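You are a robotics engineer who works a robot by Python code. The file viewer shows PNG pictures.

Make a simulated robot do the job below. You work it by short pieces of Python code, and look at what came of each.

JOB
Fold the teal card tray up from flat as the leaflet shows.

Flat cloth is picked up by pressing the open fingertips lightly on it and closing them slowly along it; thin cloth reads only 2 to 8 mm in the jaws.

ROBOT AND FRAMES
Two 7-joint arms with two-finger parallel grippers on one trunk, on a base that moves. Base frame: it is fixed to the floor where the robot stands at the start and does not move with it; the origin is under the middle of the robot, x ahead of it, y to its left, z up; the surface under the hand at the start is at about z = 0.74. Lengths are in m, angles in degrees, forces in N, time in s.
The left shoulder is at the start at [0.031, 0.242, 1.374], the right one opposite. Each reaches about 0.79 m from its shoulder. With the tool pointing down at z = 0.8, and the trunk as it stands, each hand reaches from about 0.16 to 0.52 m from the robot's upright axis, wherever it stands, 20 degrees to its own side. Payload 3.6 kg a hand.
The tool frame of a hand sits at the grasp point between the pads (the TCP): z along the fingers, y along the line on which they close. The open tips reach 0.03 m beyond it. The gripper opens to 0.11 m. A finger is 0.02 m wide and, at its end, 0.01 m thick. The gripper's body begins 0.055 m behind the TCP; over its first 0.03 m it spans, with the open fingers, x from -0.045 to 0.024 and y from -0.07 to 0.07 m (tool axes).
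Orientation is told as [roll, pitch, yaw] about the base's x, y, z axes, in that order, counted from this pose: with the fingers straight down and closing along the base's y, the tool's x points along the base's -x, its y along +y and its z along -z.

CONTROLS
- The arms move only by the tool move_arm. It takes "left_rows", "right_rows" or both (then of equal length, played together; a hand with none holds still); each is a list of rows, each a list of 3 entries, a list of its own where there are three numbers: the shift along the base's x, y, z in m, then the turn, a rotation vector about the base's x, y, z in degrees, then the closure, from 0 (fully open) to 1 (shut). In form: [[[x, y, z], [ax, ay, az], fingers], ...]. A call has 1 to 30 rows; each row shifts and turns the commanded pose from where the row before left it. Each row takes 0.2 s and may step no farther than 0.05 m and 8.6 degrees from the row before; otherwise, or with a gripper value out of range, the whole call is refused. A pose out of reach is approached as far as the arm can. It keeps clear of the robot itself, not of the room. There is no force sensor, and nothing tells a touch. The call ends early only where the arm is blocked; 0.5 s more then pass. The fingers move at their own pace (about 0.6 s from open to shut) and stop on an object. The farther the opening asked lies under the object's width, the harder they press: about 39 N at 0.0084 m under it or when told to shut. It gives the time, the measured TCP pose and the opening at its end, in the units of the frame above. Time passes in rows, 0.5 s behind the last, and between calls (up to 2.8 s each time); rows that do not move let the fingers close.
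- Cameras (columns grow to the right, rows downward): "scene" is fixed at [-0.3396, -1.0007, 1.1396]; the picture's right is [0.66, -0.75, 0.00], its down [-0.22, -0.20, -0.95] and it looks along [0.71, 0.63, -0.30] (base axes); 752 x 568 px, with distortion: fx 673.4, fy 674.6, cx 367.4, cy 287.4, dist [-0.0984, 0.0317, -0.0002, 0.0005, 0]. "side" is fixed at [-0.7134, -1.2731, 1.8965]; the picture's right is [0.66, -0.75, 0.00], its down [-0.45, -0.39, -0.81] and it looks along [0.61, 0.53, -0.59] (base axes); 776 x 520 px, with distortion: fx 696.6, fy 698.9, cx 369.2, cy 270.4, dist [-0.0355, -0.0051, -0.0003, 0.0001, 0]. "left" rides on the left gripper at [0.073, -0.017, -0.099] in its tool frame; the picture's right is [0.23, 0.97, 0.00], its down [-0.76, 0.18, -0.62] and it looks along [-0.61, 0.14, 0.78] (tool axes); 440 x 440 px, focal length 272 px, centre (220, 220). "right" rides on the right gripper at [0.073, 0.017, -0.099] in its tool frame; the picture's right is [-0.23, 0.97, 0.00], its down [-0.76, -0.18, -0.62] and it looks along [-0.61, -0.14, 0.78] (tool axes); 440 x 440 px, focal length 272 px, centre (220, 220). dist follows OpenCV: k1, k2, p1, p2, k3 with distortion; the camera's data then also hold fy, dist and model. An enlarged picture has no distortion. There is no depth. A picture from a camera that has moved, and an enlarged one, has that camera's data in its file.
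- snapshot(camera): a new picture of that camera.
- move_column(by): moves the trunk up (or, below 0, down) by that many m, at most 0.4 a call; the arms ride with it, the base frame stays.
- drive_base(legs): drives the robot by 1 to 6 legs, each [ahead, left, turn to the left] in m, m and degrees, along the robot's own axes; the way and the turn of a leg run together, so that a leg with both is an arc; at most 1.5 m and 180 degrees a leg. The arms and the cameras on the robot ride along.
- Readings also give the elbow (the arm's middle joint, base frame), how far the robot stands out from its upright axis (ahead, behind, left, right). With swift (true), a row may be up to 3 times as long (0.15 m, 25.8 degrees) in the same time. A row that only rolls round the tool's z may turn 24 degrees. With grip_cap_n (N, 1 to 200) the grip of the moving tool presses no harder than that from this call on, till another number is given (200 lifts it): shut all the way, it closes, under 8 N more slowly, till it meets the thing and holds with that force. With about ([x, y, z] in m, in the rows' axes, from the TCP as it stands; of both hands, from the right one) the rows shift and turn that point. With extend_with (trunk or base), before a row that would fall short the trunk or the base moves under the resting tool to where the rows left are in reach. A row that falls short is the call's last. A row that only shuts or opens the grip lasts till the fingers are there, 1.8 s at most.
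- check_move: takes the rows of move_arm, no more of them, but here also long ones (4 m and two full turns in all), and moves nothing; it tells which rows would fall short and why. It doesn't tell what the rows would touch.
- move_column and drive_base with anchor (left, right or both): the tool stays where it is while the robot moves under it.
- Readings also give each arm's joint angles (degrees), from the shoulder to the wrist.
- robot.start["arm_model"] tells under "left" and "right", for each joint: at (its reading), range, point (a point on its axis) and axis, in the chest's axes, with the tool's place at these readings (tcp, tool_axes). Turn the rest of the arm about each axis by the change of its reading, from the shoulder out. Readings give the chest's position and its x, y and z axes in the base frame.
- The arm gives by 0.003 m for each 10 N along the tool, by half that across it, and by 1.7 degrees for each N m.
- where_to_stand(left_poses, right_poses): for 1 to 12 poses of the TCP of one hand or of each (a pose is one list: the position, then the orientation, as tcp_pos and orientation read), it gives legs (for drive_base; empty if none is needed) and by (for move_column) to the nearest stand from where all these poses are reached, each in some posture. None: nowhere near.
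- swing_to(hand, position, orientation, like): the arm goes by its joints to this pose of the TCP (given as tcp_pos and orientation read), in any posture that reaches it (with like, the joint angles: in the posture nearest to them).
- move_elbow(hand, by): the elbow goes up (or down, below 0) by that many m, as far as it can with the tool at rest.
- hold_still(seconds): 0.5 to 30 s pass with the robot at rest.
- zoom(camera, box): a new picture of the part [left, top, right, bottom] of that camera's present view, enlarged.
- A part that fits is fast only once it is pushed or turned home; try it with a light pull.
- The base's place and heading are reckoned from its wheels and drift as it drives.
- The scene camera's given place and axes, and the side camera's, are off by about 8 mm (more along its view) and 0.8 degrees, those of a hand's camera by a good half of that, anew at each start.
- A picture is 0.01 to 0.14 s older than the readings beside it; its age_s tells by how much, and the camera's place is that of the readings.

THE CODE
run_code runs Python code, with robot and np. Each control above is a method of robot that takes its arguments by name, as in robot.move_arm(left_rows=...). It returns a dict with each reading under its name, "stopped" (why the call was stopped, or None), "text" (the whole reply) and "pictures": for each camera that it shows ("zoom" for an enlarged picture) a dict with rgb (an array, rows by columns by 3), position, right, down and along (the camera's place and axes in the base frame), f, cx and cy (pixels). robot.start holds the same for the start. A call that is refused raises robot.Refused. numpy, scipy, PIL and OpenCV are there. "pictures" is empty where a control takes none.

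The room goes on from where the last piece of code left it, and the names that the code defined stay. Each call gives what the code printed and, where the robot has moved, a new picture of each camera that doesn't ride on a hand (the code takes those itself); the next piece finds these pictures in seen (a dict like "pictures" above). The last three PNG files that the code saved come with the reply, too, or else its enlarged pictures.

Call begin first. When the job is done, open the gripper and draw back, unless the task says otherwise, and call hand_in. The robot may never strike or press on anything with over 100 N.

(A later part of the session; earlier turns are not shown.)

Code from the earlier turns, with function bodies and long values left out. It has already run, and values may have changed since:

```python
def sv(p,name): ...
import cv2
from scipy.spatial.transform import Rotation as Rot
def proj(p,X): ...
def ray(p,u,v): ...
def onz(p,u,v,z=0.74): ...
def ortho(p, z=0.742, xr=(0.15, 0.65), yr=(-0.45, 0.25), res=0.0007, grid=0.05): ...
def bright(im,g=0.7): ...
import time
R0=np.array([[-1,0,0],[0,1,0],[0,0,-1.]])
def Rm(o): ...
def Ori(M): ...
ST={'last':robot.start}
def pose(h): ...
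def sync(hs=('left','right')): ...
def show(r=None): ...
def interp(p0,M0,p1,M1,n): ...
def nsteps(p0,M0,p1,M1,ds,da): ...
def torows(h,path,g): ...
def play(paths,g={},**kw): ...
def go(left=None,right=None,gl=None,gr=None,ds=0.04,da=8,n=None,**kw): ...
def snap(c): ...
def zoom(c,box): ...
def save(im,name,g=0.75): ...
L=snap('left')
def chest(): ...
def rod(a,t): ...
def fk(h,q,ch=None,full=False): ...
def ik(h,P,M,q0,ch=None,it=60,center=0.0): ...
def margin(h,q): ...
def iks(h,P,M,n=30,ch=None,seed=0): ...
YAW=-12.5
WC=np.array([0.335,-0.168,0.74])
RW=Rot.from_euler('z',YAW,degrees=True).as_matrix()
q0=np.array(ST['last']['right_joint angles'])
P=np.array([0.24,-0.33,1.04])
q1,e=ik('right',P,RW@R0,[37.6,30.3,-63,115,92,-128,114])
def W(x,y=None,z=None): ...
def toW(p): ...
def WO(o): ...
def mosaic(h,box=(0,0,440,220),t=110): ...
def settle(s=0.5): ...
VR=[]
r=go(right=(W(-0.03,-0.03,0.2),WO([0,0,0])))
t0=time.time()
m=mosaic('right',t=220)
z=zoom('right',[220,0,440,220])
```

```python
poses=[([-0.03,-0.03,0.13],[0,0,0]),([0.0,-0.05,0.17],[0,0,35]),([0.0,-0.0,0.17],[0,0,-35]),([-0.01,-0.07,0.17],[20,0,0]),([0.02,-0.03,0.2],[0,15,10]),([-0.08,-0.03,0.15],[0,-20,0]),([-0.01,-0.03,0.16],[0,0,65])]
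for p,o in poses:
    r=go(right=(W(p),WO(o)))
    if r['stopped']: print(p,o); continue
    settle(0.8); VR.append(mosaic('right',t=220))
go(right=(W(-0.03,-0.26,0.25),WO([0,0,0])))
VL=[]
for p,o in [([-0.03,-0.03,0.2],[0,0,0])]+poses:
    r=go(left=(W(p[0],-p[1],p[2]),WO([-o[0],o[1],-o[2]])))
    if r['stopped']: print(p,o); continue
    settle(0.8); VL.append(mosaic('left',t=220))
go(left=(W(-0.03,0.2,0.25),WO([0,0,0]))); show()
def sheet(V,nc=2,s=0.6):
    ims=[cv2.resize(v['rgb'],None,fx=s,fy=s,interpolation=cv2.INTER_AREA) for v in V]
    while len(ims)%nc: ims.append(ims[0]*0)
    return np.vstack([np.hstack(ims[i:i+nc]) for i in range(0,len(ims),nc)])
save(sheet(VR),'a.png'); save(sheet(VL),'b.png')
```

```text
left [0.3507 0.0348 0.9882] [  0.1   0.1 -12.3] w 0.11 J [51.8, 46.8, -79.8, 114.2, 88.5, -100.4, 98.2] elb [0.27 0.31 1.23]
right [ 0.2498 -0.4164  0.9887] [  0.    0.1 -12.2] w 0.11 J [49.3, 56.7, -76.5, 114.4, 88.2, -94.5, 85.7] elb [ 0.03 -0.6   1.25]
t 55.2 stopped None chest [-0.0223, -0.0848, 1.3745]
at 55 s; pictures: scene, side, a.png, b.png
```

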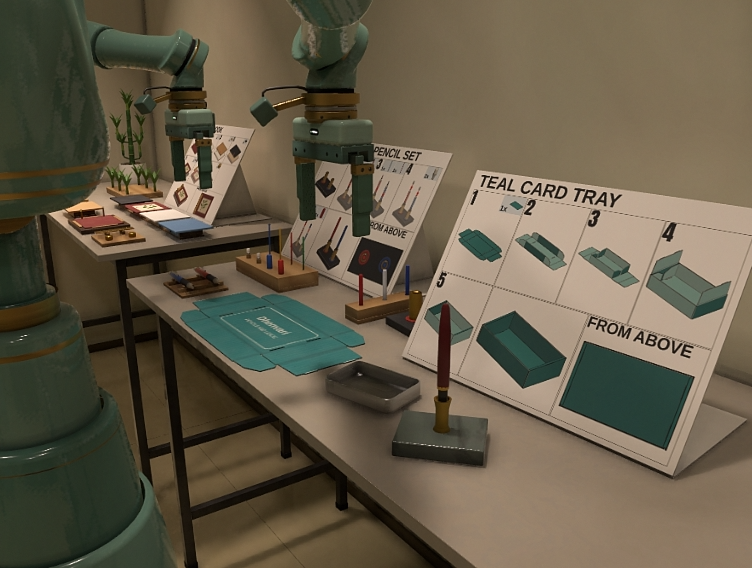

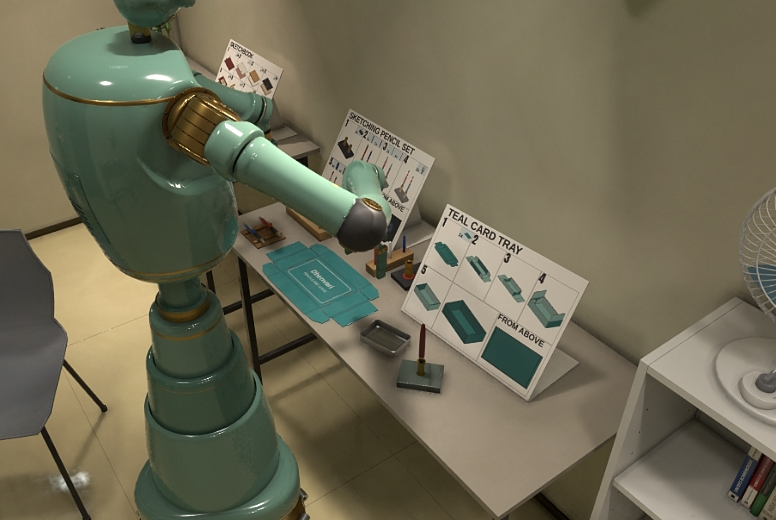

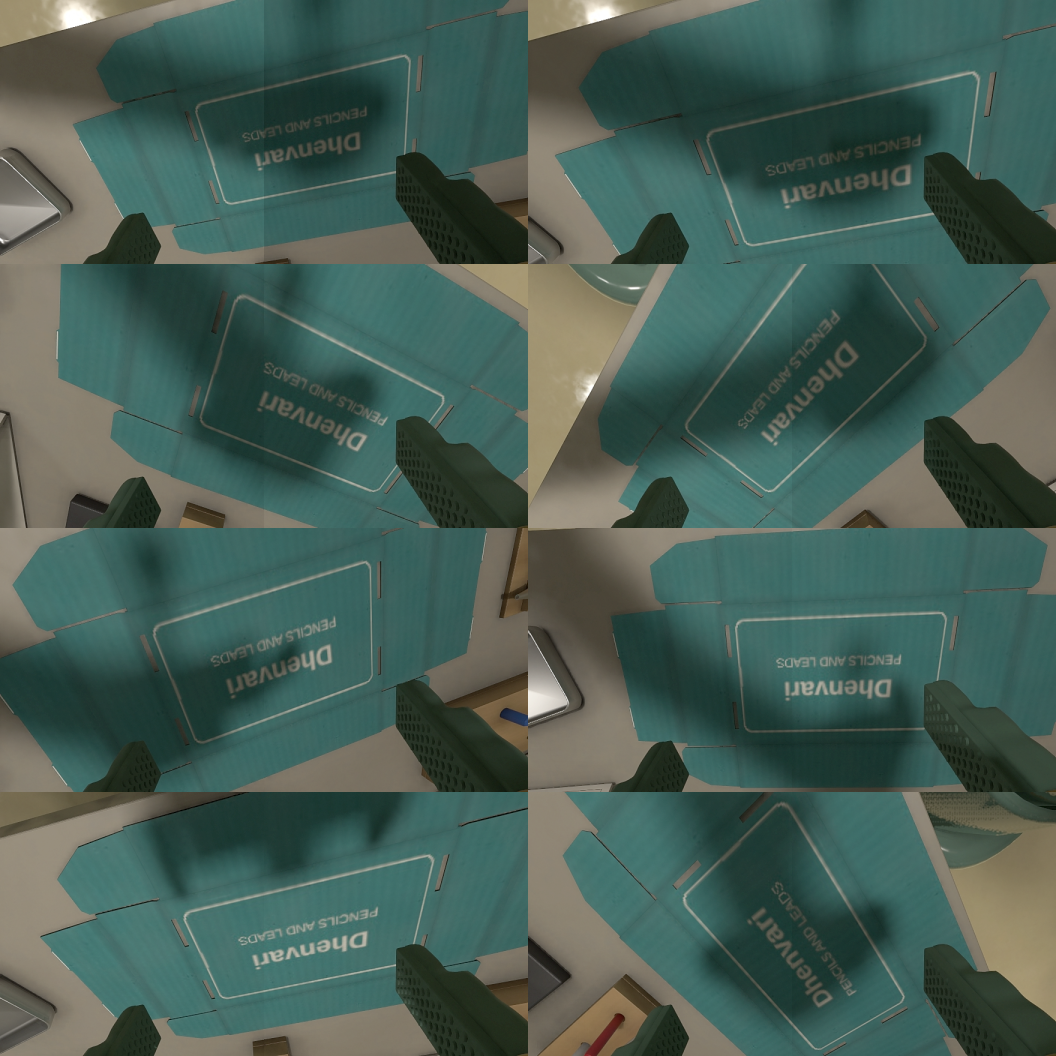

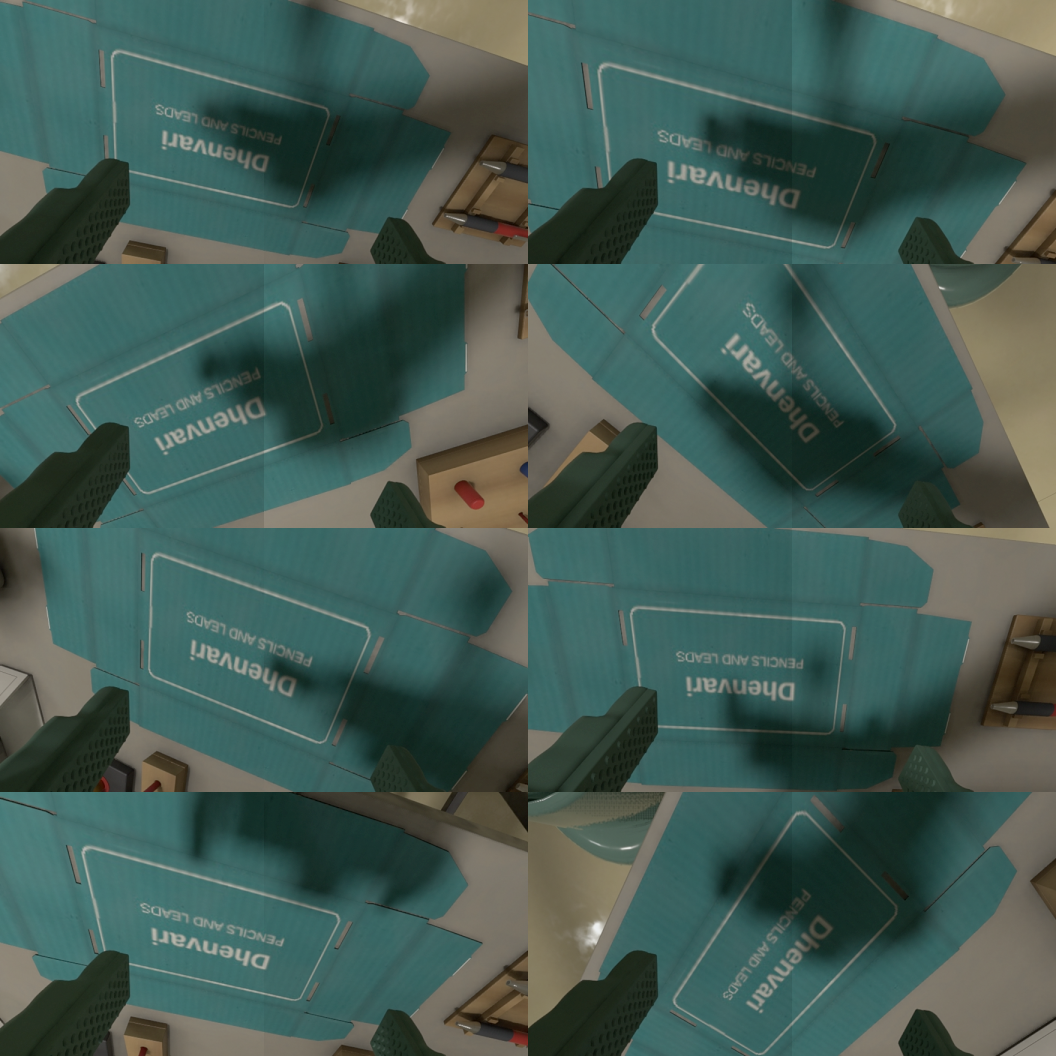

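```python
from scipy.optimize import least_squares
def orthoW(p,z=0.002,xr=(-0.13,0.13),yr=(-0.22,0.22),res=0.0004,grid=0.0):
    xs=np.arange(xr[1],xr[0],-res); ys=np.arange(yr[1],yr[0],-res)
    XX,YY=np.meshgrid(xs,ys,indexing='ij')
    uv=proj(p,W(np.stack([XX.ravel(),YY.ravel(),np.full(XX.size,z)],1))).reshape(*XX.shape,2).astype(np.float32)-0.5
    im=cv2.remap(np.ascontiguousarray(p['rgb']),uv[...,0],uv[...,1],cv2.INTER_CUBIC)
    if grid:
        for x in np.arange(np.ceil(xr[0]/grid)*grid,xr[1],grid):
            i=int(round((xr[1]-x)/res)); cv2.putText(im,'%d'%round(x*1000),(2,i+4),0,0.4,(255,255,0),1)
            for y in np.arange(np.ceil(yr[0]/grid)*grid,yr[1],grid):
                j=int(round((yr[1]-y)/res)); cv2.drawMarker(im,(j,i),(255,255,0),cv2.MARKER_CROSS,3,1)
        for y in np.arange(np.ceil(yr[0]/grid)*grid,yr[1],grid):
            j=int(round((yr[1]-y)/res)); cv2.putText(im,'%d'%round(y*1000),(j-12,12),0,0.4,(255,255,0),1)
    return im
def feat(im):
    f=im.astype(np.float32); g=(f[...,0]+2)/(f[...,1]+f[...,2]+4); return cv2.GaussianBlur(g,(0,0),1.0)
save(orthoW(VR[5],grid=0.02),'a.png'); save(orthoW(VL[5],grid=0.02),'b.png')
```

```text
at 55 s; pictures: a.png, b.png
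```

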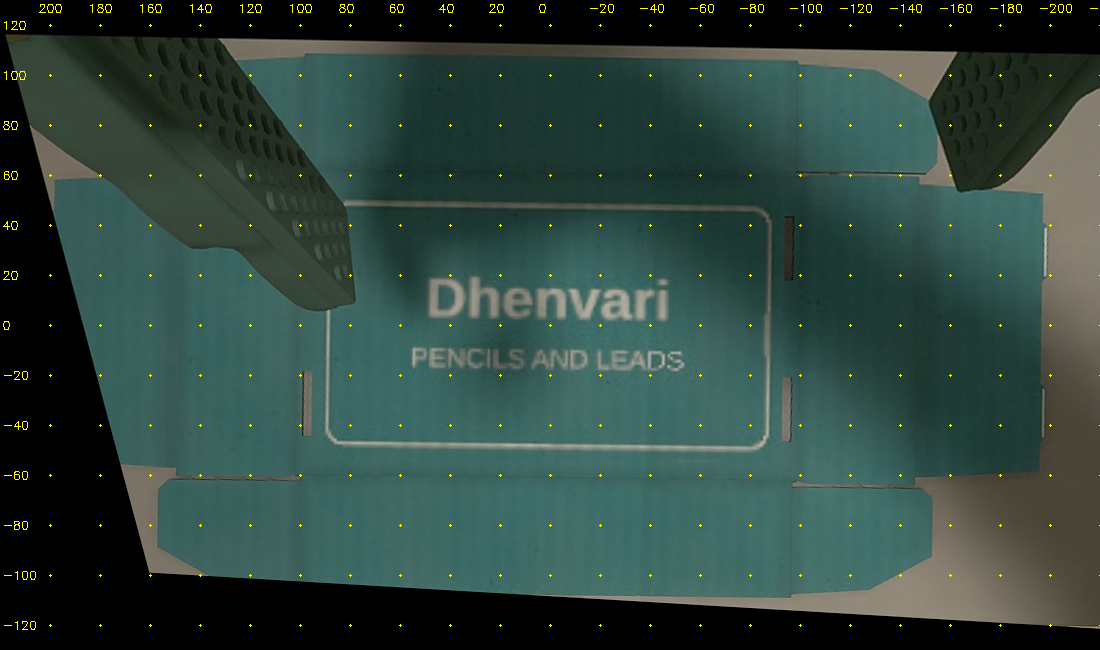

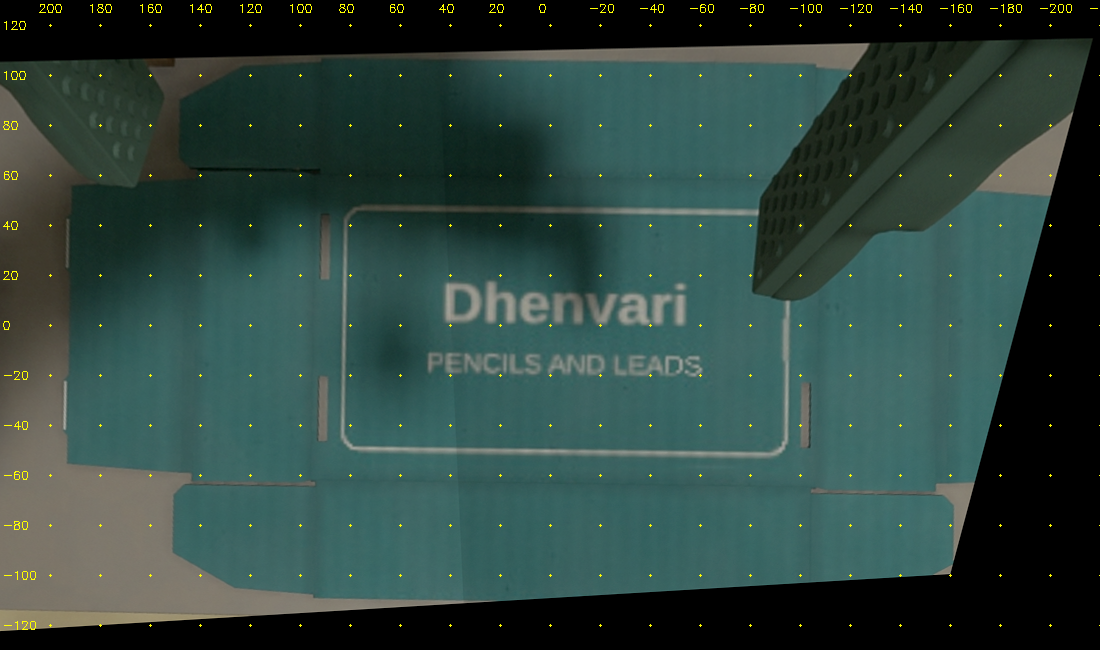

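```python
res=0.0004
def w2px(x,y): return (0.22-y)/res,(0.13-x)/res
ref=feat(orthoW(VR[0]))
ref=feat(orthoW(VR[6]))
save(orthoW(VR[6],grid=0.02),'a.png')
PTS=np.array([[0.011,0.04],[0.01,0.0],[0.01,-0.04],[-0.013,0.045],[-0.013,-0.045],[-0.043,0.088],[-0.045,-0.086],[0.043,-0.088],[0.045,0.086],[-0.02,0.093],[-0.022,-0.091],[0.02,-0.091]])
obs=[]
for vi,v in enumerate(VR+VL):
    f=feat(orthoW(v))
    for k,(x,y) in enumerate(PTS):
        j,i=[int(round(a)) for a in w2px(x,y)]; s=28; m=30
        T=ref[i-s:i+s+1,j-s:j+s+1]; I=f[i-s-m:i+s+m+1,j-s-m:j+s+m+1]
        c=cv2.matchTemplate(I,T,cv2.TM_CCOEFF_NORMED); _,mx,_,(a,b)=cv2.minMaxLoc(c)
        if mx>0.8 and 0<a<2*m and 0<b<2*m:
            da=(c[b,a-1]-c[b,a+1])/(2*(c[b,a-1]-2*c[b,a]+c[b,a+1])); db=(c[b-1,a]-c[b+1,a])/(2*(c[b-1,a]-2*c[b,a]+c[b+1,a]))
            X=W(0.13-(i+b+db-m)*res,0.22-(j+a+da-m)*res,0.002)
            obs.append((vi,k,proj(v,X)[0]))
print(len(obs),np.bincount([o[0] for o in obs]),np.bincount([o[1] for o in obs]))
def corr(p,c):
    C=np.array([p['right'],p['down'],p['along']]).T
    q=dict(p); q['position']=np.array(p['position'])+C@c[:3]; C2=C@Rot.from_rotvec(c[3:6]).as_matrix()
    q['right'],q['down'],q['along']=C2.T; return q
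VV=VR+VL
def resid(x):
    cr,cl,z0=x[:6],x[6:12],x[12]; P=x[13:].reshape(-1,2)
    cams=[corr(v,cr if v['hand']=='right' else cl) for v in VV]
    out=[proj(cams[vi],W(P[k,0],P[k,1],z0))[0]-uv for vi,k,uv in obs]
    return np.r_[np.ravel(out),cr[:3]/0.005,cl[:3]/0.005,cr[3:]/0.01,cl[3:]/0.01]
sol=least_squares(resid,np.r_[np.zeros(12),0.002,PTS.ravel()],loss='soft_l1',x_scale=0.001)
x=sol.x; print(np.round(x[:13],4)); e=resid(x)[:-12].reshape(-1,2); print(np.sqrt((e**2).mean()),np.median(np.abs(e)))
for vi in range(len(VV)): print(vi,np.round(e[[o[0]==vi for o in obs]].mean(0),1),end='; ')
print(np.round(x[13:].reshape(-1,2)-PTS,4))
```

```text
163 [12 11 10  9 11 12 12 10 10 10  9  7 11  9 10 10] [16 16 16 16 16 15 14 10  3 14 14 13]
[-0.0014  0.0004  0.0063 -0.0049  0.0015 -0.0196 -0.0009  0.0024  0.0099
  0.003   0.0141 -0.0127  0.0008]
1.7887480144720909 0.6423616613728029
0 [-0.2 -0.2]; 1 [-0.5 -0.2]; 2 [ 3.4 -0.9]; 3 [ 0.6 -0.1]; 4 [-0.9 -0.1]; 5 [-0.1  1.8]; 6 [-2.1  1. ]; 7 [2.1 0.3]; 8 [-0.1 -1.5]; 9 [-0.2  0.2]; 10 [ 0.7 -0.5]; 11 [-0.7 -0. ]; 12 [0.6 2.9]; 13 [-0.5 -0.3]; 14 [-1.5  1.4]; 15 [ 2.  -0.9]; [[ 0.0033 -0.0056]
 [ 0.0043 -0.0053]
 [ 0.0051 -0.005 ]
 [ 0.0034 -0.0058]
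 [ 0.0051 -0.0051]
 [ 0.0034 -0.0069]
 [ 0.0065 -0.0058]
 [ 0.0059 -0.0046]
 [ 0.0021 -0.0015]
 [ 0.0032 -0.0068]
 [ 0.007  -0.0055]
 [ 0.0062 -0.0049]]
at 55 s; pictures: a.png
```

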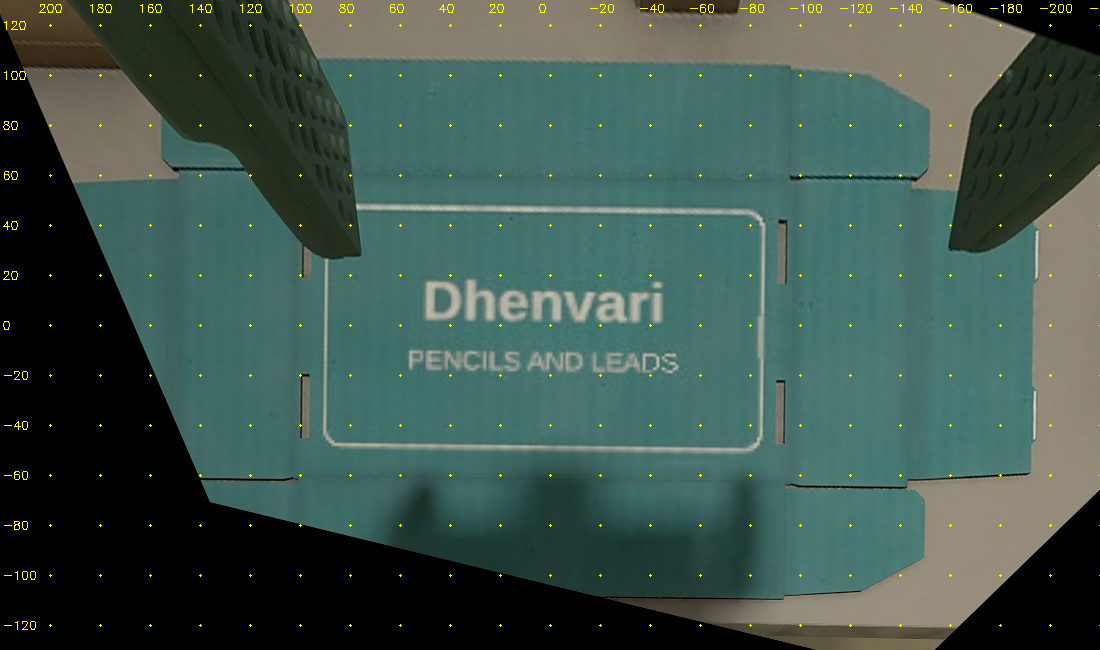

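```python
CC={'right':x[:6].copy(),'left':x[6:12].copy()}
def cal(p,h=None): return corr(p,CC[h or p['hand']])
ims=np.array([orthoW(cal(v),z=0.001,res=0.0003,xr=(-0.135,0.125),yr=(-0.215,0.215)) for v in VV]).astype(np.float32)
ims[ims.sum(-1)<5]=np.nan
import warnings; warnings.simplefilter('ignore')
med=np.nan_to_num(np.nanmedian(ims,0)).astype(np.uint8)
def gridon(im,xr,yr,res,grid=0.02):
    im=im.copy()
    for x in np.arange(np.ceil(xr[0]/grid)*grid,xr[1],grid):
        i=int(round((xr[1]-x)/res)); cv2.putText(im,'%d'%round(x*1000),(2,i+4),0,0.4,(255,255,0),1)
        for y in np.arange(np.ceil(yr[0]/grid)*grid,yr[1],grid):
            j=int(round((yr[1]-y)/res)); cv2.drawMarker(im,(j,i),(255,255,0),cv2.MARKER_CROSS,3,1)
    for y in np.arange(np.ceil(yr[0]/grid)*grid,yr[1],grid):
        j=int(round((yr[1]-y)/res)); cv2.putText(im,'%d'%round(y*1000),(j-12,12),0,0.4,(255,255,0),1)
    return im
save(gridon(med,(-0.135,0.125),(-0.215,0.215),0.0003),'a.png')
z=zoom('scene',[280,140,405,240]); save(z['rgb'],'b.png',0.6)
z1=zoom('right',[70,150,160,240]); z2=zoom('right',[320,110,410,200]); save(np.hstack([z1['rgb'],z2['rgb']]),'c.png',0.6)
```

```text
at 55 s; pictures: a.png, b.png, c.png
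```

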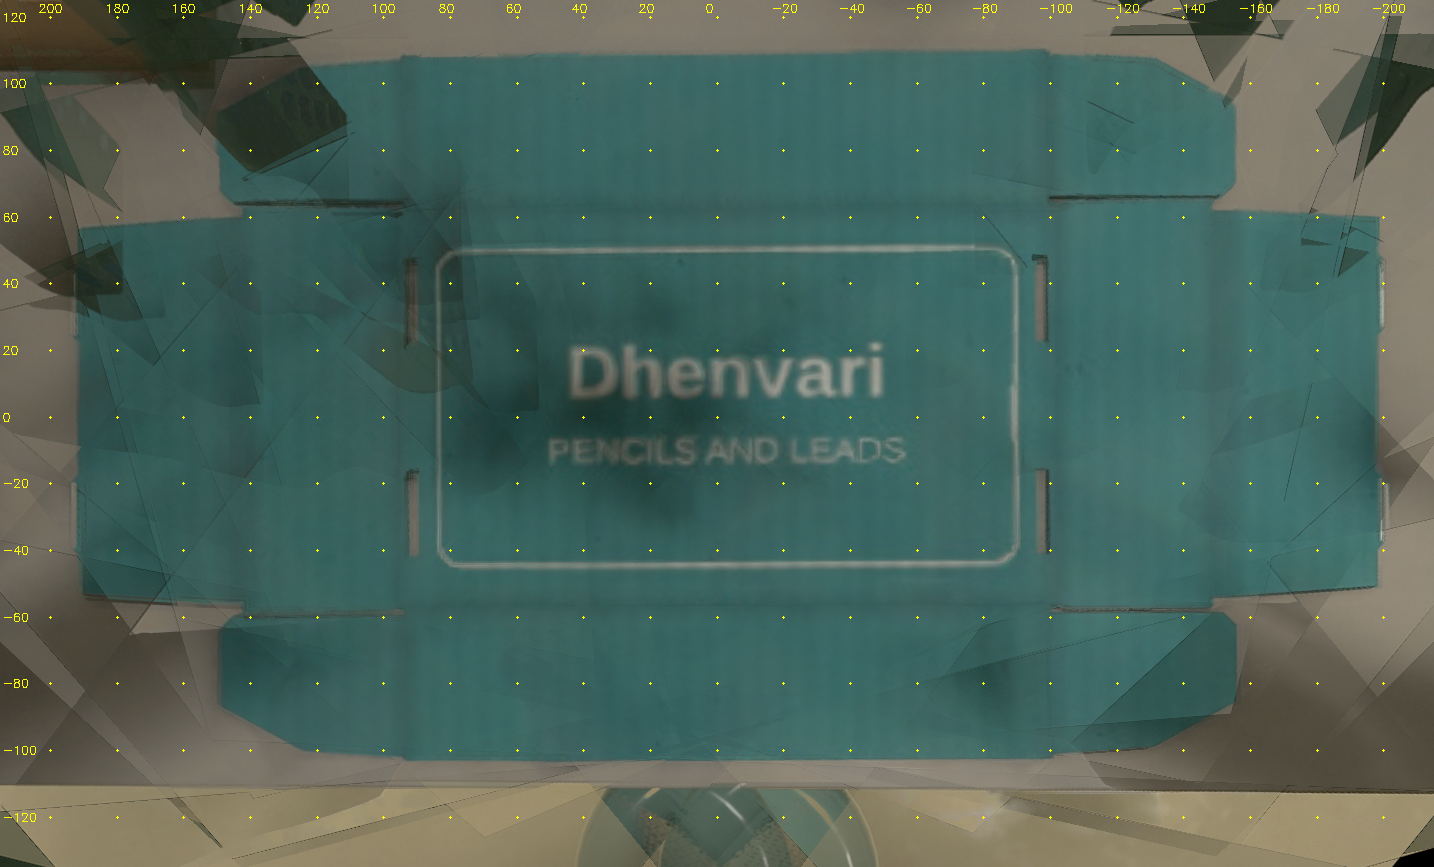

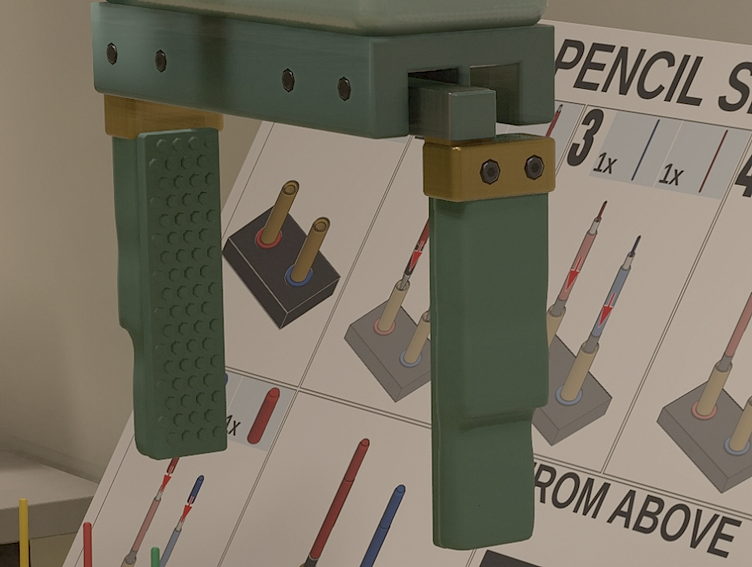

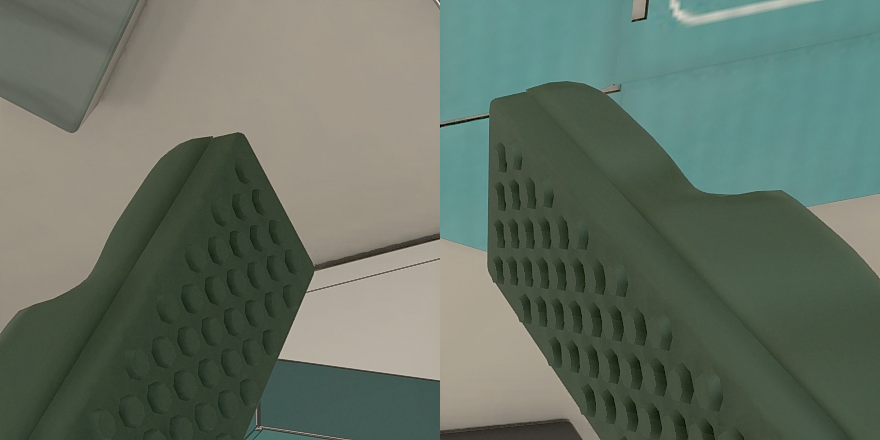

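```python
def tool2w(h,pts):
    p,M=pose(h); return np.atleast_2d(pts)@M.T+p
tips=np.array([[0.01,-0.055,0.03],[-0.01,-0.055,0.03],[0.01,0.055,0.03],[-0.01,0.055,0.03]])
p=snap('right'); print(proj(p,tool2w('right',tips)).round(1)); print(proj(cal(p,'right'),tool2w('right',tips)).round(1))
print('obs (119.7,176.8) (134.4,204.8) (330.4,130.0) (329.6,166.3)')
p=snap('left'); print(proj(p,tool2w('left',tips)).round(1)); print(proj(cal(p,'left'),tool2w('left',tips)).round(1))
z1=zoom('left',[40,110,130,200]); z2=zoom('left',[280,150,370,240]); save(np.hstack([z1['rgb'],z2['rgb']]),'c.png',0.6)
```

```text
[[114.5 182.4]
 [130.2 211.1]
 [321.9 138. ]
 [321.9 173.5]]
[[112.8 176.6]
 [128.8 207. ]
 [331.4 133.9]
 [329.8 171.4]]
obs (119.7,176.8) (134.4,204.8) (330.4,130.0) (329.6,166.3)
[[117.9 144.3]
 [117.9 179.1]
 [324.4 188.1]
 [308.9 216.3]]
[[108.5 132. ]
 [108.5 170.5]
 [329.6 183.5]
 [312.1 213.7]]
at 55 s; pictures: c.png
```

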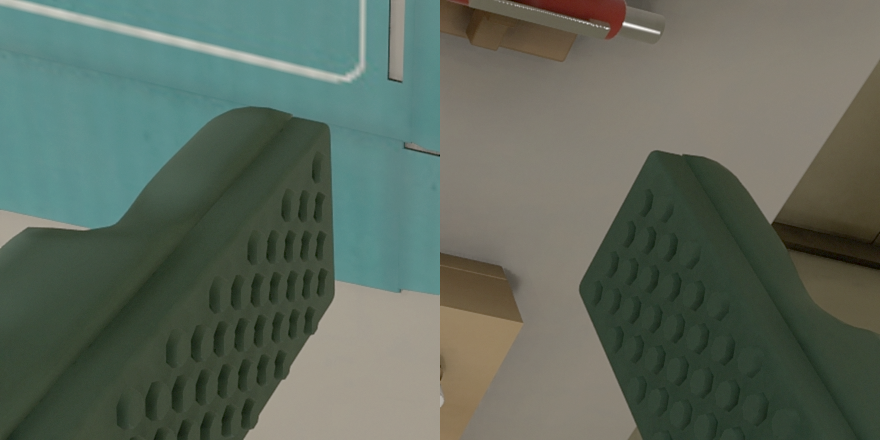

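```python
FO={'right':np.array([(119.7,176.8),(134.4,204.8),(330.4,130.0),(329.6,166.3)]),'left':np.array([(107.3,135.4),(108.5,171.0),(323.4,180.7),(308.4,209.1)])}
FP={h:(snap(h),pose(h)) for h in FO}
def resid2(x):
    a=resid(x[:-2]); out=[]
    for h,c in (('right',x[:6]),('left',x[6:12])):
        t=tips.copy(); t[:,0]*=x[-2]/0.01; t[:,2]=x[-1]
        p,(P,M)=FP[h]; out.append((proj(corr(p,c),t@M.T+P)-FO[h]).ravel()*3)
    return np.r_[a*np.r_[np.full(len(a)-12,0.5),np.ones(12)],np.ravel(out),(x[-2]-0.0095)/0.0005,(x[-1]-0.0297)/0.0005]
sol=least_squares(resid2,np.r_[x,0.0095,0.03],loss='soft_l1',x_scale=0.001)
x2=sol.x; print(np.round(x2[:13],4),x2[-2:]); e=resid(x2[:-2])[:-12].reshape(-1,2); print(np.sqrt((e**2).mean()),np.median(np.abs(e)))
print(np.round(resid2(x2)[-18:]/3,1))
print(np.round((x2[13:-2]-x[13:]).reshape(-1,2),4))
CC={'right':x2[:6].copy(),'left':x2[6:12].copy()}
go(left=(W(0.003,0.04,0.08),WO([0,0,0])),gl=1.0)
go(left=(W(0.003,0.04,0.04),WO([0,0,0])),ds=0.02)
for z in [0.038,0.036,0.034,0.033,0.032,0.031,0.030,0.029,0.028]:
    go(left=(W(0.003,0.04,z),None)); p=toW(pose('left')[0]); print(z,np.round(p,4),ST['last']['left_orientation'],ST['last']['left_grip_width'])
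    if p[2]-z>0.0025: break
```

```text
[-0.0032  0.0027  0.0026 -0.0001 -0.0002 -0.0002  0.0031  0.0023  0.0064
 -0.0043 -0.0037  0.0019  0.0008] [0.00958465 0.03061887]
1.9697282169990826 0.9178492651172121
[-0.2 -0.1 -0.   0.2 -0.1  1.   0.  -0.2  0.1 -0.3  0.  -0.4  0.2  0.2
 -0.2  0.4  0.1  0.6]
[[ 0.001   0.0005]
 [ 0.0002 -0.0001]
 [-0.0006 -0.0007]
 [ 0.0007  0.0011]
 [-0.0011 -0.0003]
 [ 0.0012  0.0024]
 [-0.0024 -0.0003]
 [-0.0011 -0.002 ]
 [ 0.0025  0.0007]
 [ 0.0016  0.002 ]
 [-0.002  -0.0009]
 [-0.0015 -0.0017]]
0.038 [0.0039 0.042  0.0378] [-0.1, 0.3, -12.8] 0.0
0.036 [0.0027 0.0398 0.0356] [0.0, 0.3, -12.8] 0.0
0.034 [0.0044 0.0403 0.0324] [0.0, 0.3, -12.8] 0.0
0.033 [0.0044 0.0415 0.0311] [0.0, 0.3, -12.8] 0.0
0.032 [0.0033 0.0409 0.0324] [0.0, 0.3, -12.8] 0.0
0.031 [0.0034 0.0408 0.0324] [0.0, 0.3, -12.8] 0.0
0.03 [0.0034 0.0408 0.0323] [0.0, 0.3, -12.8] 0.0
0.029 [0.0034 0.0408 0.0323] [0.1, 0.3, -12.8] 0.0
at 61 s; pictures: scene, side
```

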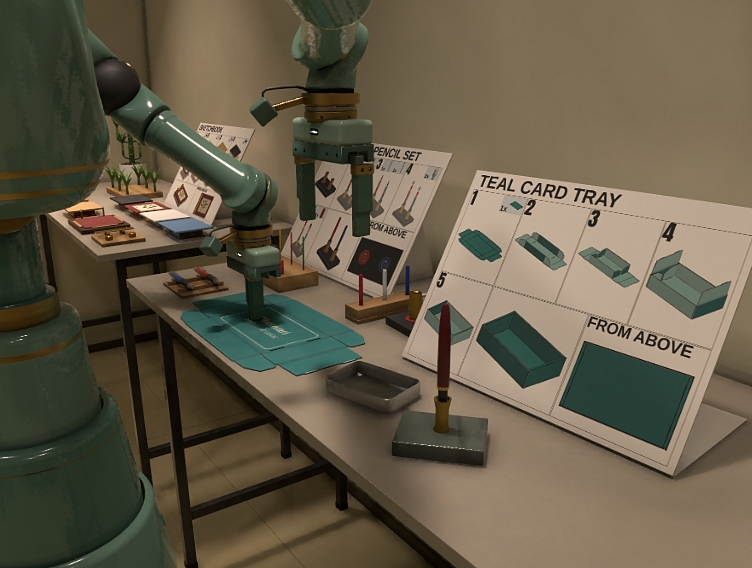

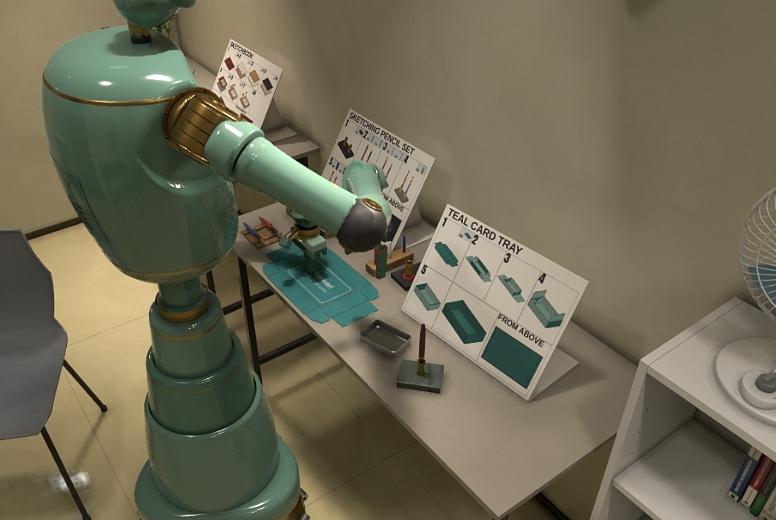

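```python
go(left=(W(0.003,0.04,0.06),None),ds=0.02)
go(left=(W(0.0,0.07,0.16),WO([0,0,-90])),gl=0.8)
go(right=(W(0.0,-0.1,0.16),WO([0,0,90]))); settle(); show()
a=zoom('scene',[180,120,400,300]); save(a['rgb'],'a.png')
mL=mosaic('left',(0,0,440,440),220); mR=mosaic('right',(0,0,440,440),220)
save(np.hstack([mL['rgb'][:600],mR['rgb'][:600]]),'b.png')
a=zoom('side',[230,140,420,290]); save(a['rgb'],'c.png')
```

```text
left [ 0.3513 -0.099   0.8993] [   0.     0.  -102.7] w 0.0223 J [53.8, 19.5, -91.9, 85.1, 80.2, -87.7, 7.2] elb [0.3  0.17 1.19]
right [ 0.3135 -0.2662  0.8979] [ 0.  -0.1 77.6] w 0.11 J [49.1, 25.2, -85.4, 88.6, 77.9, -90.5, 3.2] elb [ 0.13 -0.48  1.18]
t 68.1 stopped None chest [-0.0223, -0.0862, 1.3753]
at 68 s; pictures: scene, side, a.png, b.png, c.png
```

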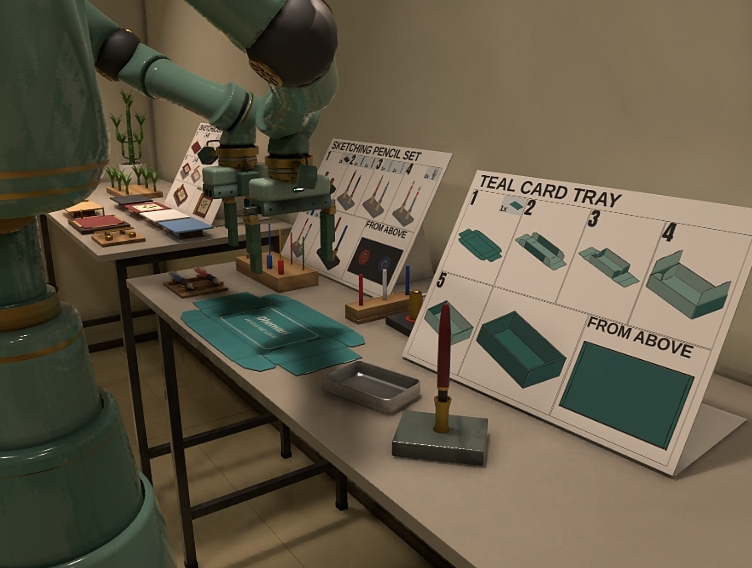

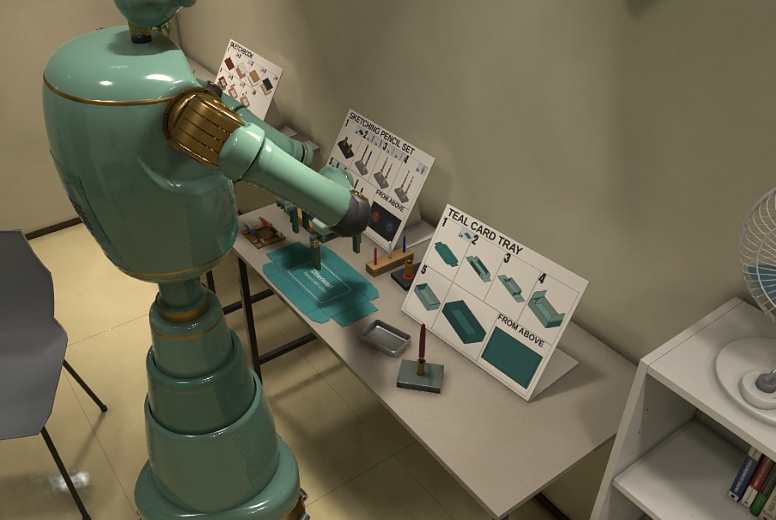

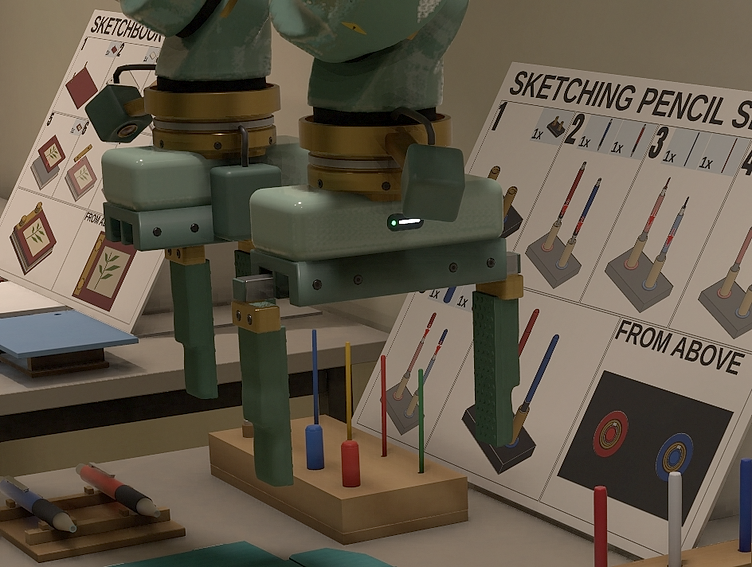

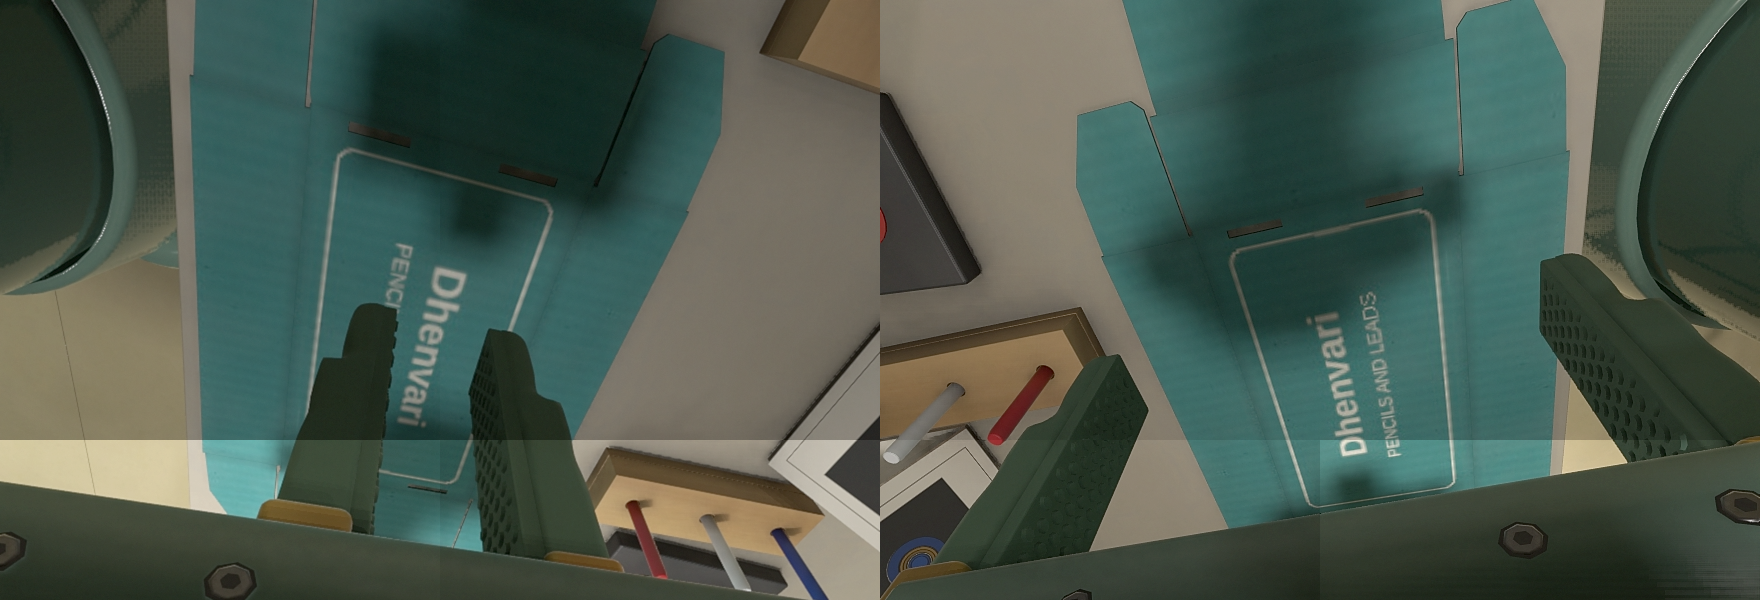

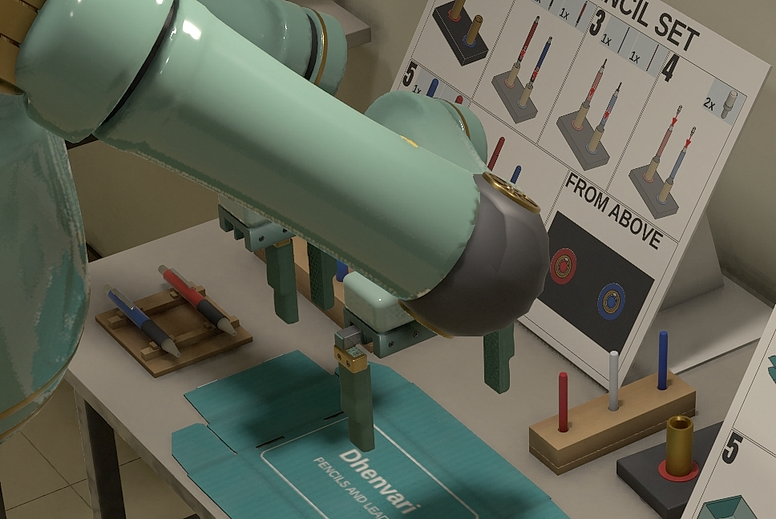

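```python
ZT=0.0015
def Tm(tp): return Rot.from_euler('z',tp[2],degrees=True).as_matrix()
def T2W(X,tp=None):
    tp=TP if tp is None else tp; return np.array(X,float)@Tm(tp).T+[tp[0],tp[1],0]
def W2T(X,tp=None):
    tp=TP if tp is None else tp; return (np.array(X,float)-[tp[0],tp[1],0])@Tm(tp)
def T(x,y=None,z=None): return W(T2W(x if y is None else [x,y,z]))
def toT(p): return W2T(toW(p))
def TO(o): return RW@Tm(TP)@Rm(o)
def orthoT(p,tp,z=ZT,xr=(-0.07,0.07),yr=(-0.11,0.11),res=0.0004):
    xs=xr[1]-res*np.arange(int(round((xr[1]-xr[0])/res))+1); ys=yr[1]-res*np.arange(int(round((yr[1]-yr[0])/res))+1)
    XX,YY=np.meshgrid(xs,ys,indexing='ij')
    uv=proj(p,W(T2W(np.stack([XX.ravel(),YY.ravel(),np.full(XX.size,z)],1),tp))).reshape(*XX.shape,2).astype(np.float32)-0.5
    return cv2.remap(np.ascontiguousarray(p['rgb']),uv[...,0],uv[...,1],cv2.INTER_CUBIC)
TP=np.array([0.003,-0.003,-0.8])
ims=np.array([orthoT(cal(v),TP,z=0.001,xr=(-0.12,0.12),yr=(-0.21,0.21),res=0.0003) for v in VV]).astype(np.float32)
ims[ims.sum(-1)<5]=np.nan
med=np.nan_to_num(np.nanmedian(ims,0)).astype(np.uint8)
save(gridon(med,(-0.12,0.12),(-0.21,0.21),0.0003),'a.png')
save(orthoW(cal(mR),z=0.0,xr=(-0.13,0.27),yr=(-0.25,0.15),res=0.0005,grid=0.02),'b.png')
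save(orthoW(cal(L,'left'),z=0.0,xr=(-0.15,0.3),yr=(-0.15,0.4),res=0.0006,grid=0.04),'c.png')
```

```text
at 68 s; pictures: a.png, b.png, c.png
```

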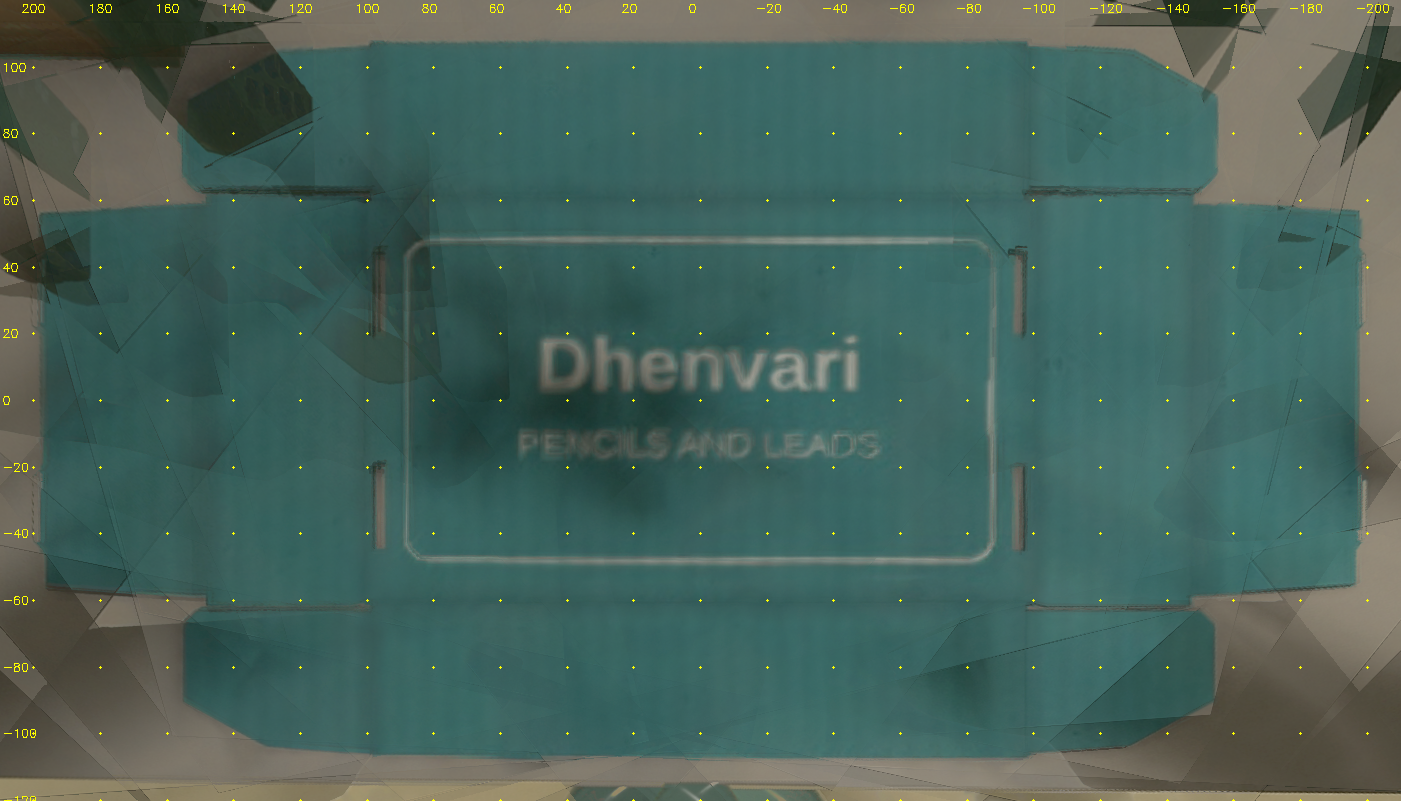

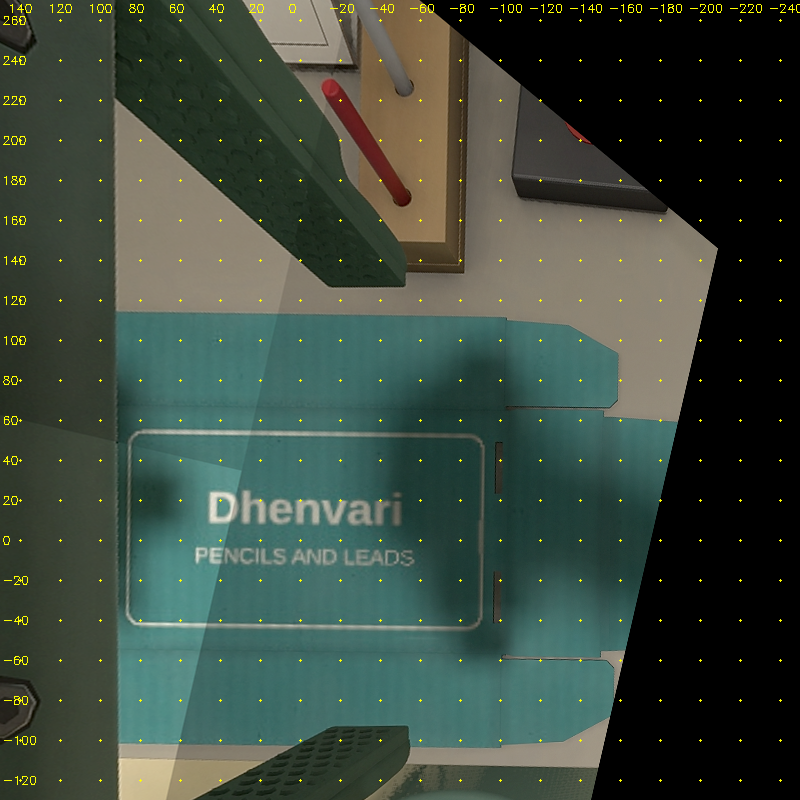

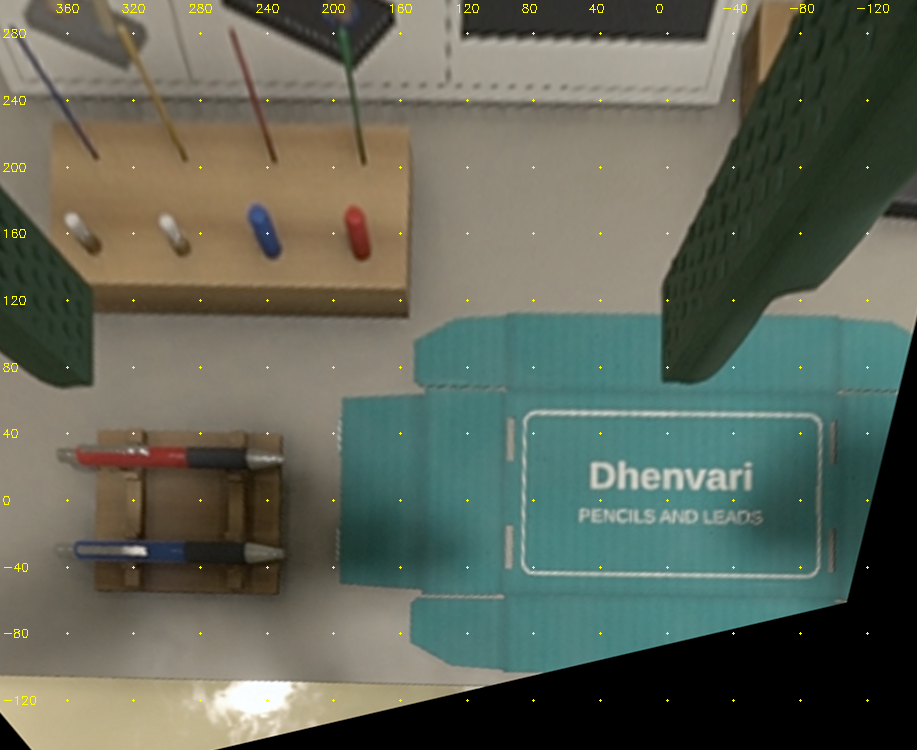

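```python
def Rx(a): return Rot.from_euler('x',a,degrees=True).as_matrix()
def Ry(a): return Rot.from_euler('y',a,degrees=True).as_matrix()
def Rz(a): return Rot.from_euler('z',a,degrees=True).as_matrix()
def TM(M): return RW@Tm(TP)@M@R0
def at(tp,X,M):  # TCP pose that puts tool point tp at tray point X; M is a turn in tray axes
    N=TM(M); return (T(X)-N@np.array(tp,float),N)
def tpt(h,tp): return toT(tool2w(h,tp))[0]
# template of print
TEMPL=feat(orthoT(cal(VR[6]),TP,z=0.001))
TP=np.array([0.0033,-0.003,-0.8])
ML=Rx(-25)@Rz(-90); EL=[0.0095,0,0.03]
go(right=at([0,-0.055,0.03],[0.08,-0.10,0.12],Rz(90)))
go(left=at(EL,[0,0.075,0.03],ML),gl=0.8)
go(left=at(EL,[0,0.075,0.004],ML),ds=0.015); print(tpt('left',EL))
go(left=at(EL,[0,0.075,-0.0025],ML),ds=0.004); print(tpt('left',EL))
MR=Ry(3)@Rz(90); PF=[0,-0.055,0.03]
go(right=at(PF,[0.09,-0.015,0.06],MR)); 
go(right=at(PF,[0.113,-0.015,0.04],MR),ds=0.02); 
go(right=at(PF,[0.113,-0.015,0.008],MR),ds=0.02); print(tpt('right',PF)); show()
mL=mosaic('left',(0,0,440,440),220); mR=mosaic('right',(0,0,440,440),220)
save(np.hstack([mL['rgb'][:600],mR['rgb'][:600]]),'b.png')
a=zoom('scene',[170,200,390,390]); save(a['rgb'],'a.png')
```

```text
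[0.00024541 0.0758863  0.00178188]
[0.00193608 0.07637451 0.00178192]
[ 0.11209164 -0.01739614  0.03805586]
left [ 0.358  -0.0939  0.773 ] [-1.000e-01 -2.500e+01 -1.036e+02] w 0.0223 J [37.0, 15.9, -79.9, 52.6, 87.7, -47.0, -51.9] elb [0.24 0.17 1.13]
right [ 0.3906 -0.2024  0.8108] [ 2.9 -0.1 77. ] w 0.11 J [48.8, -15.0, -79.8, 13.0, 77.8, -67.3, -38.0] elb [ 0.18 -0.27  1.18]
t 74.3 stopped None chest [-0.0222, -0.0837, 1.3739]
at 74 s; pictures: scene, side, b.png, a.png
```

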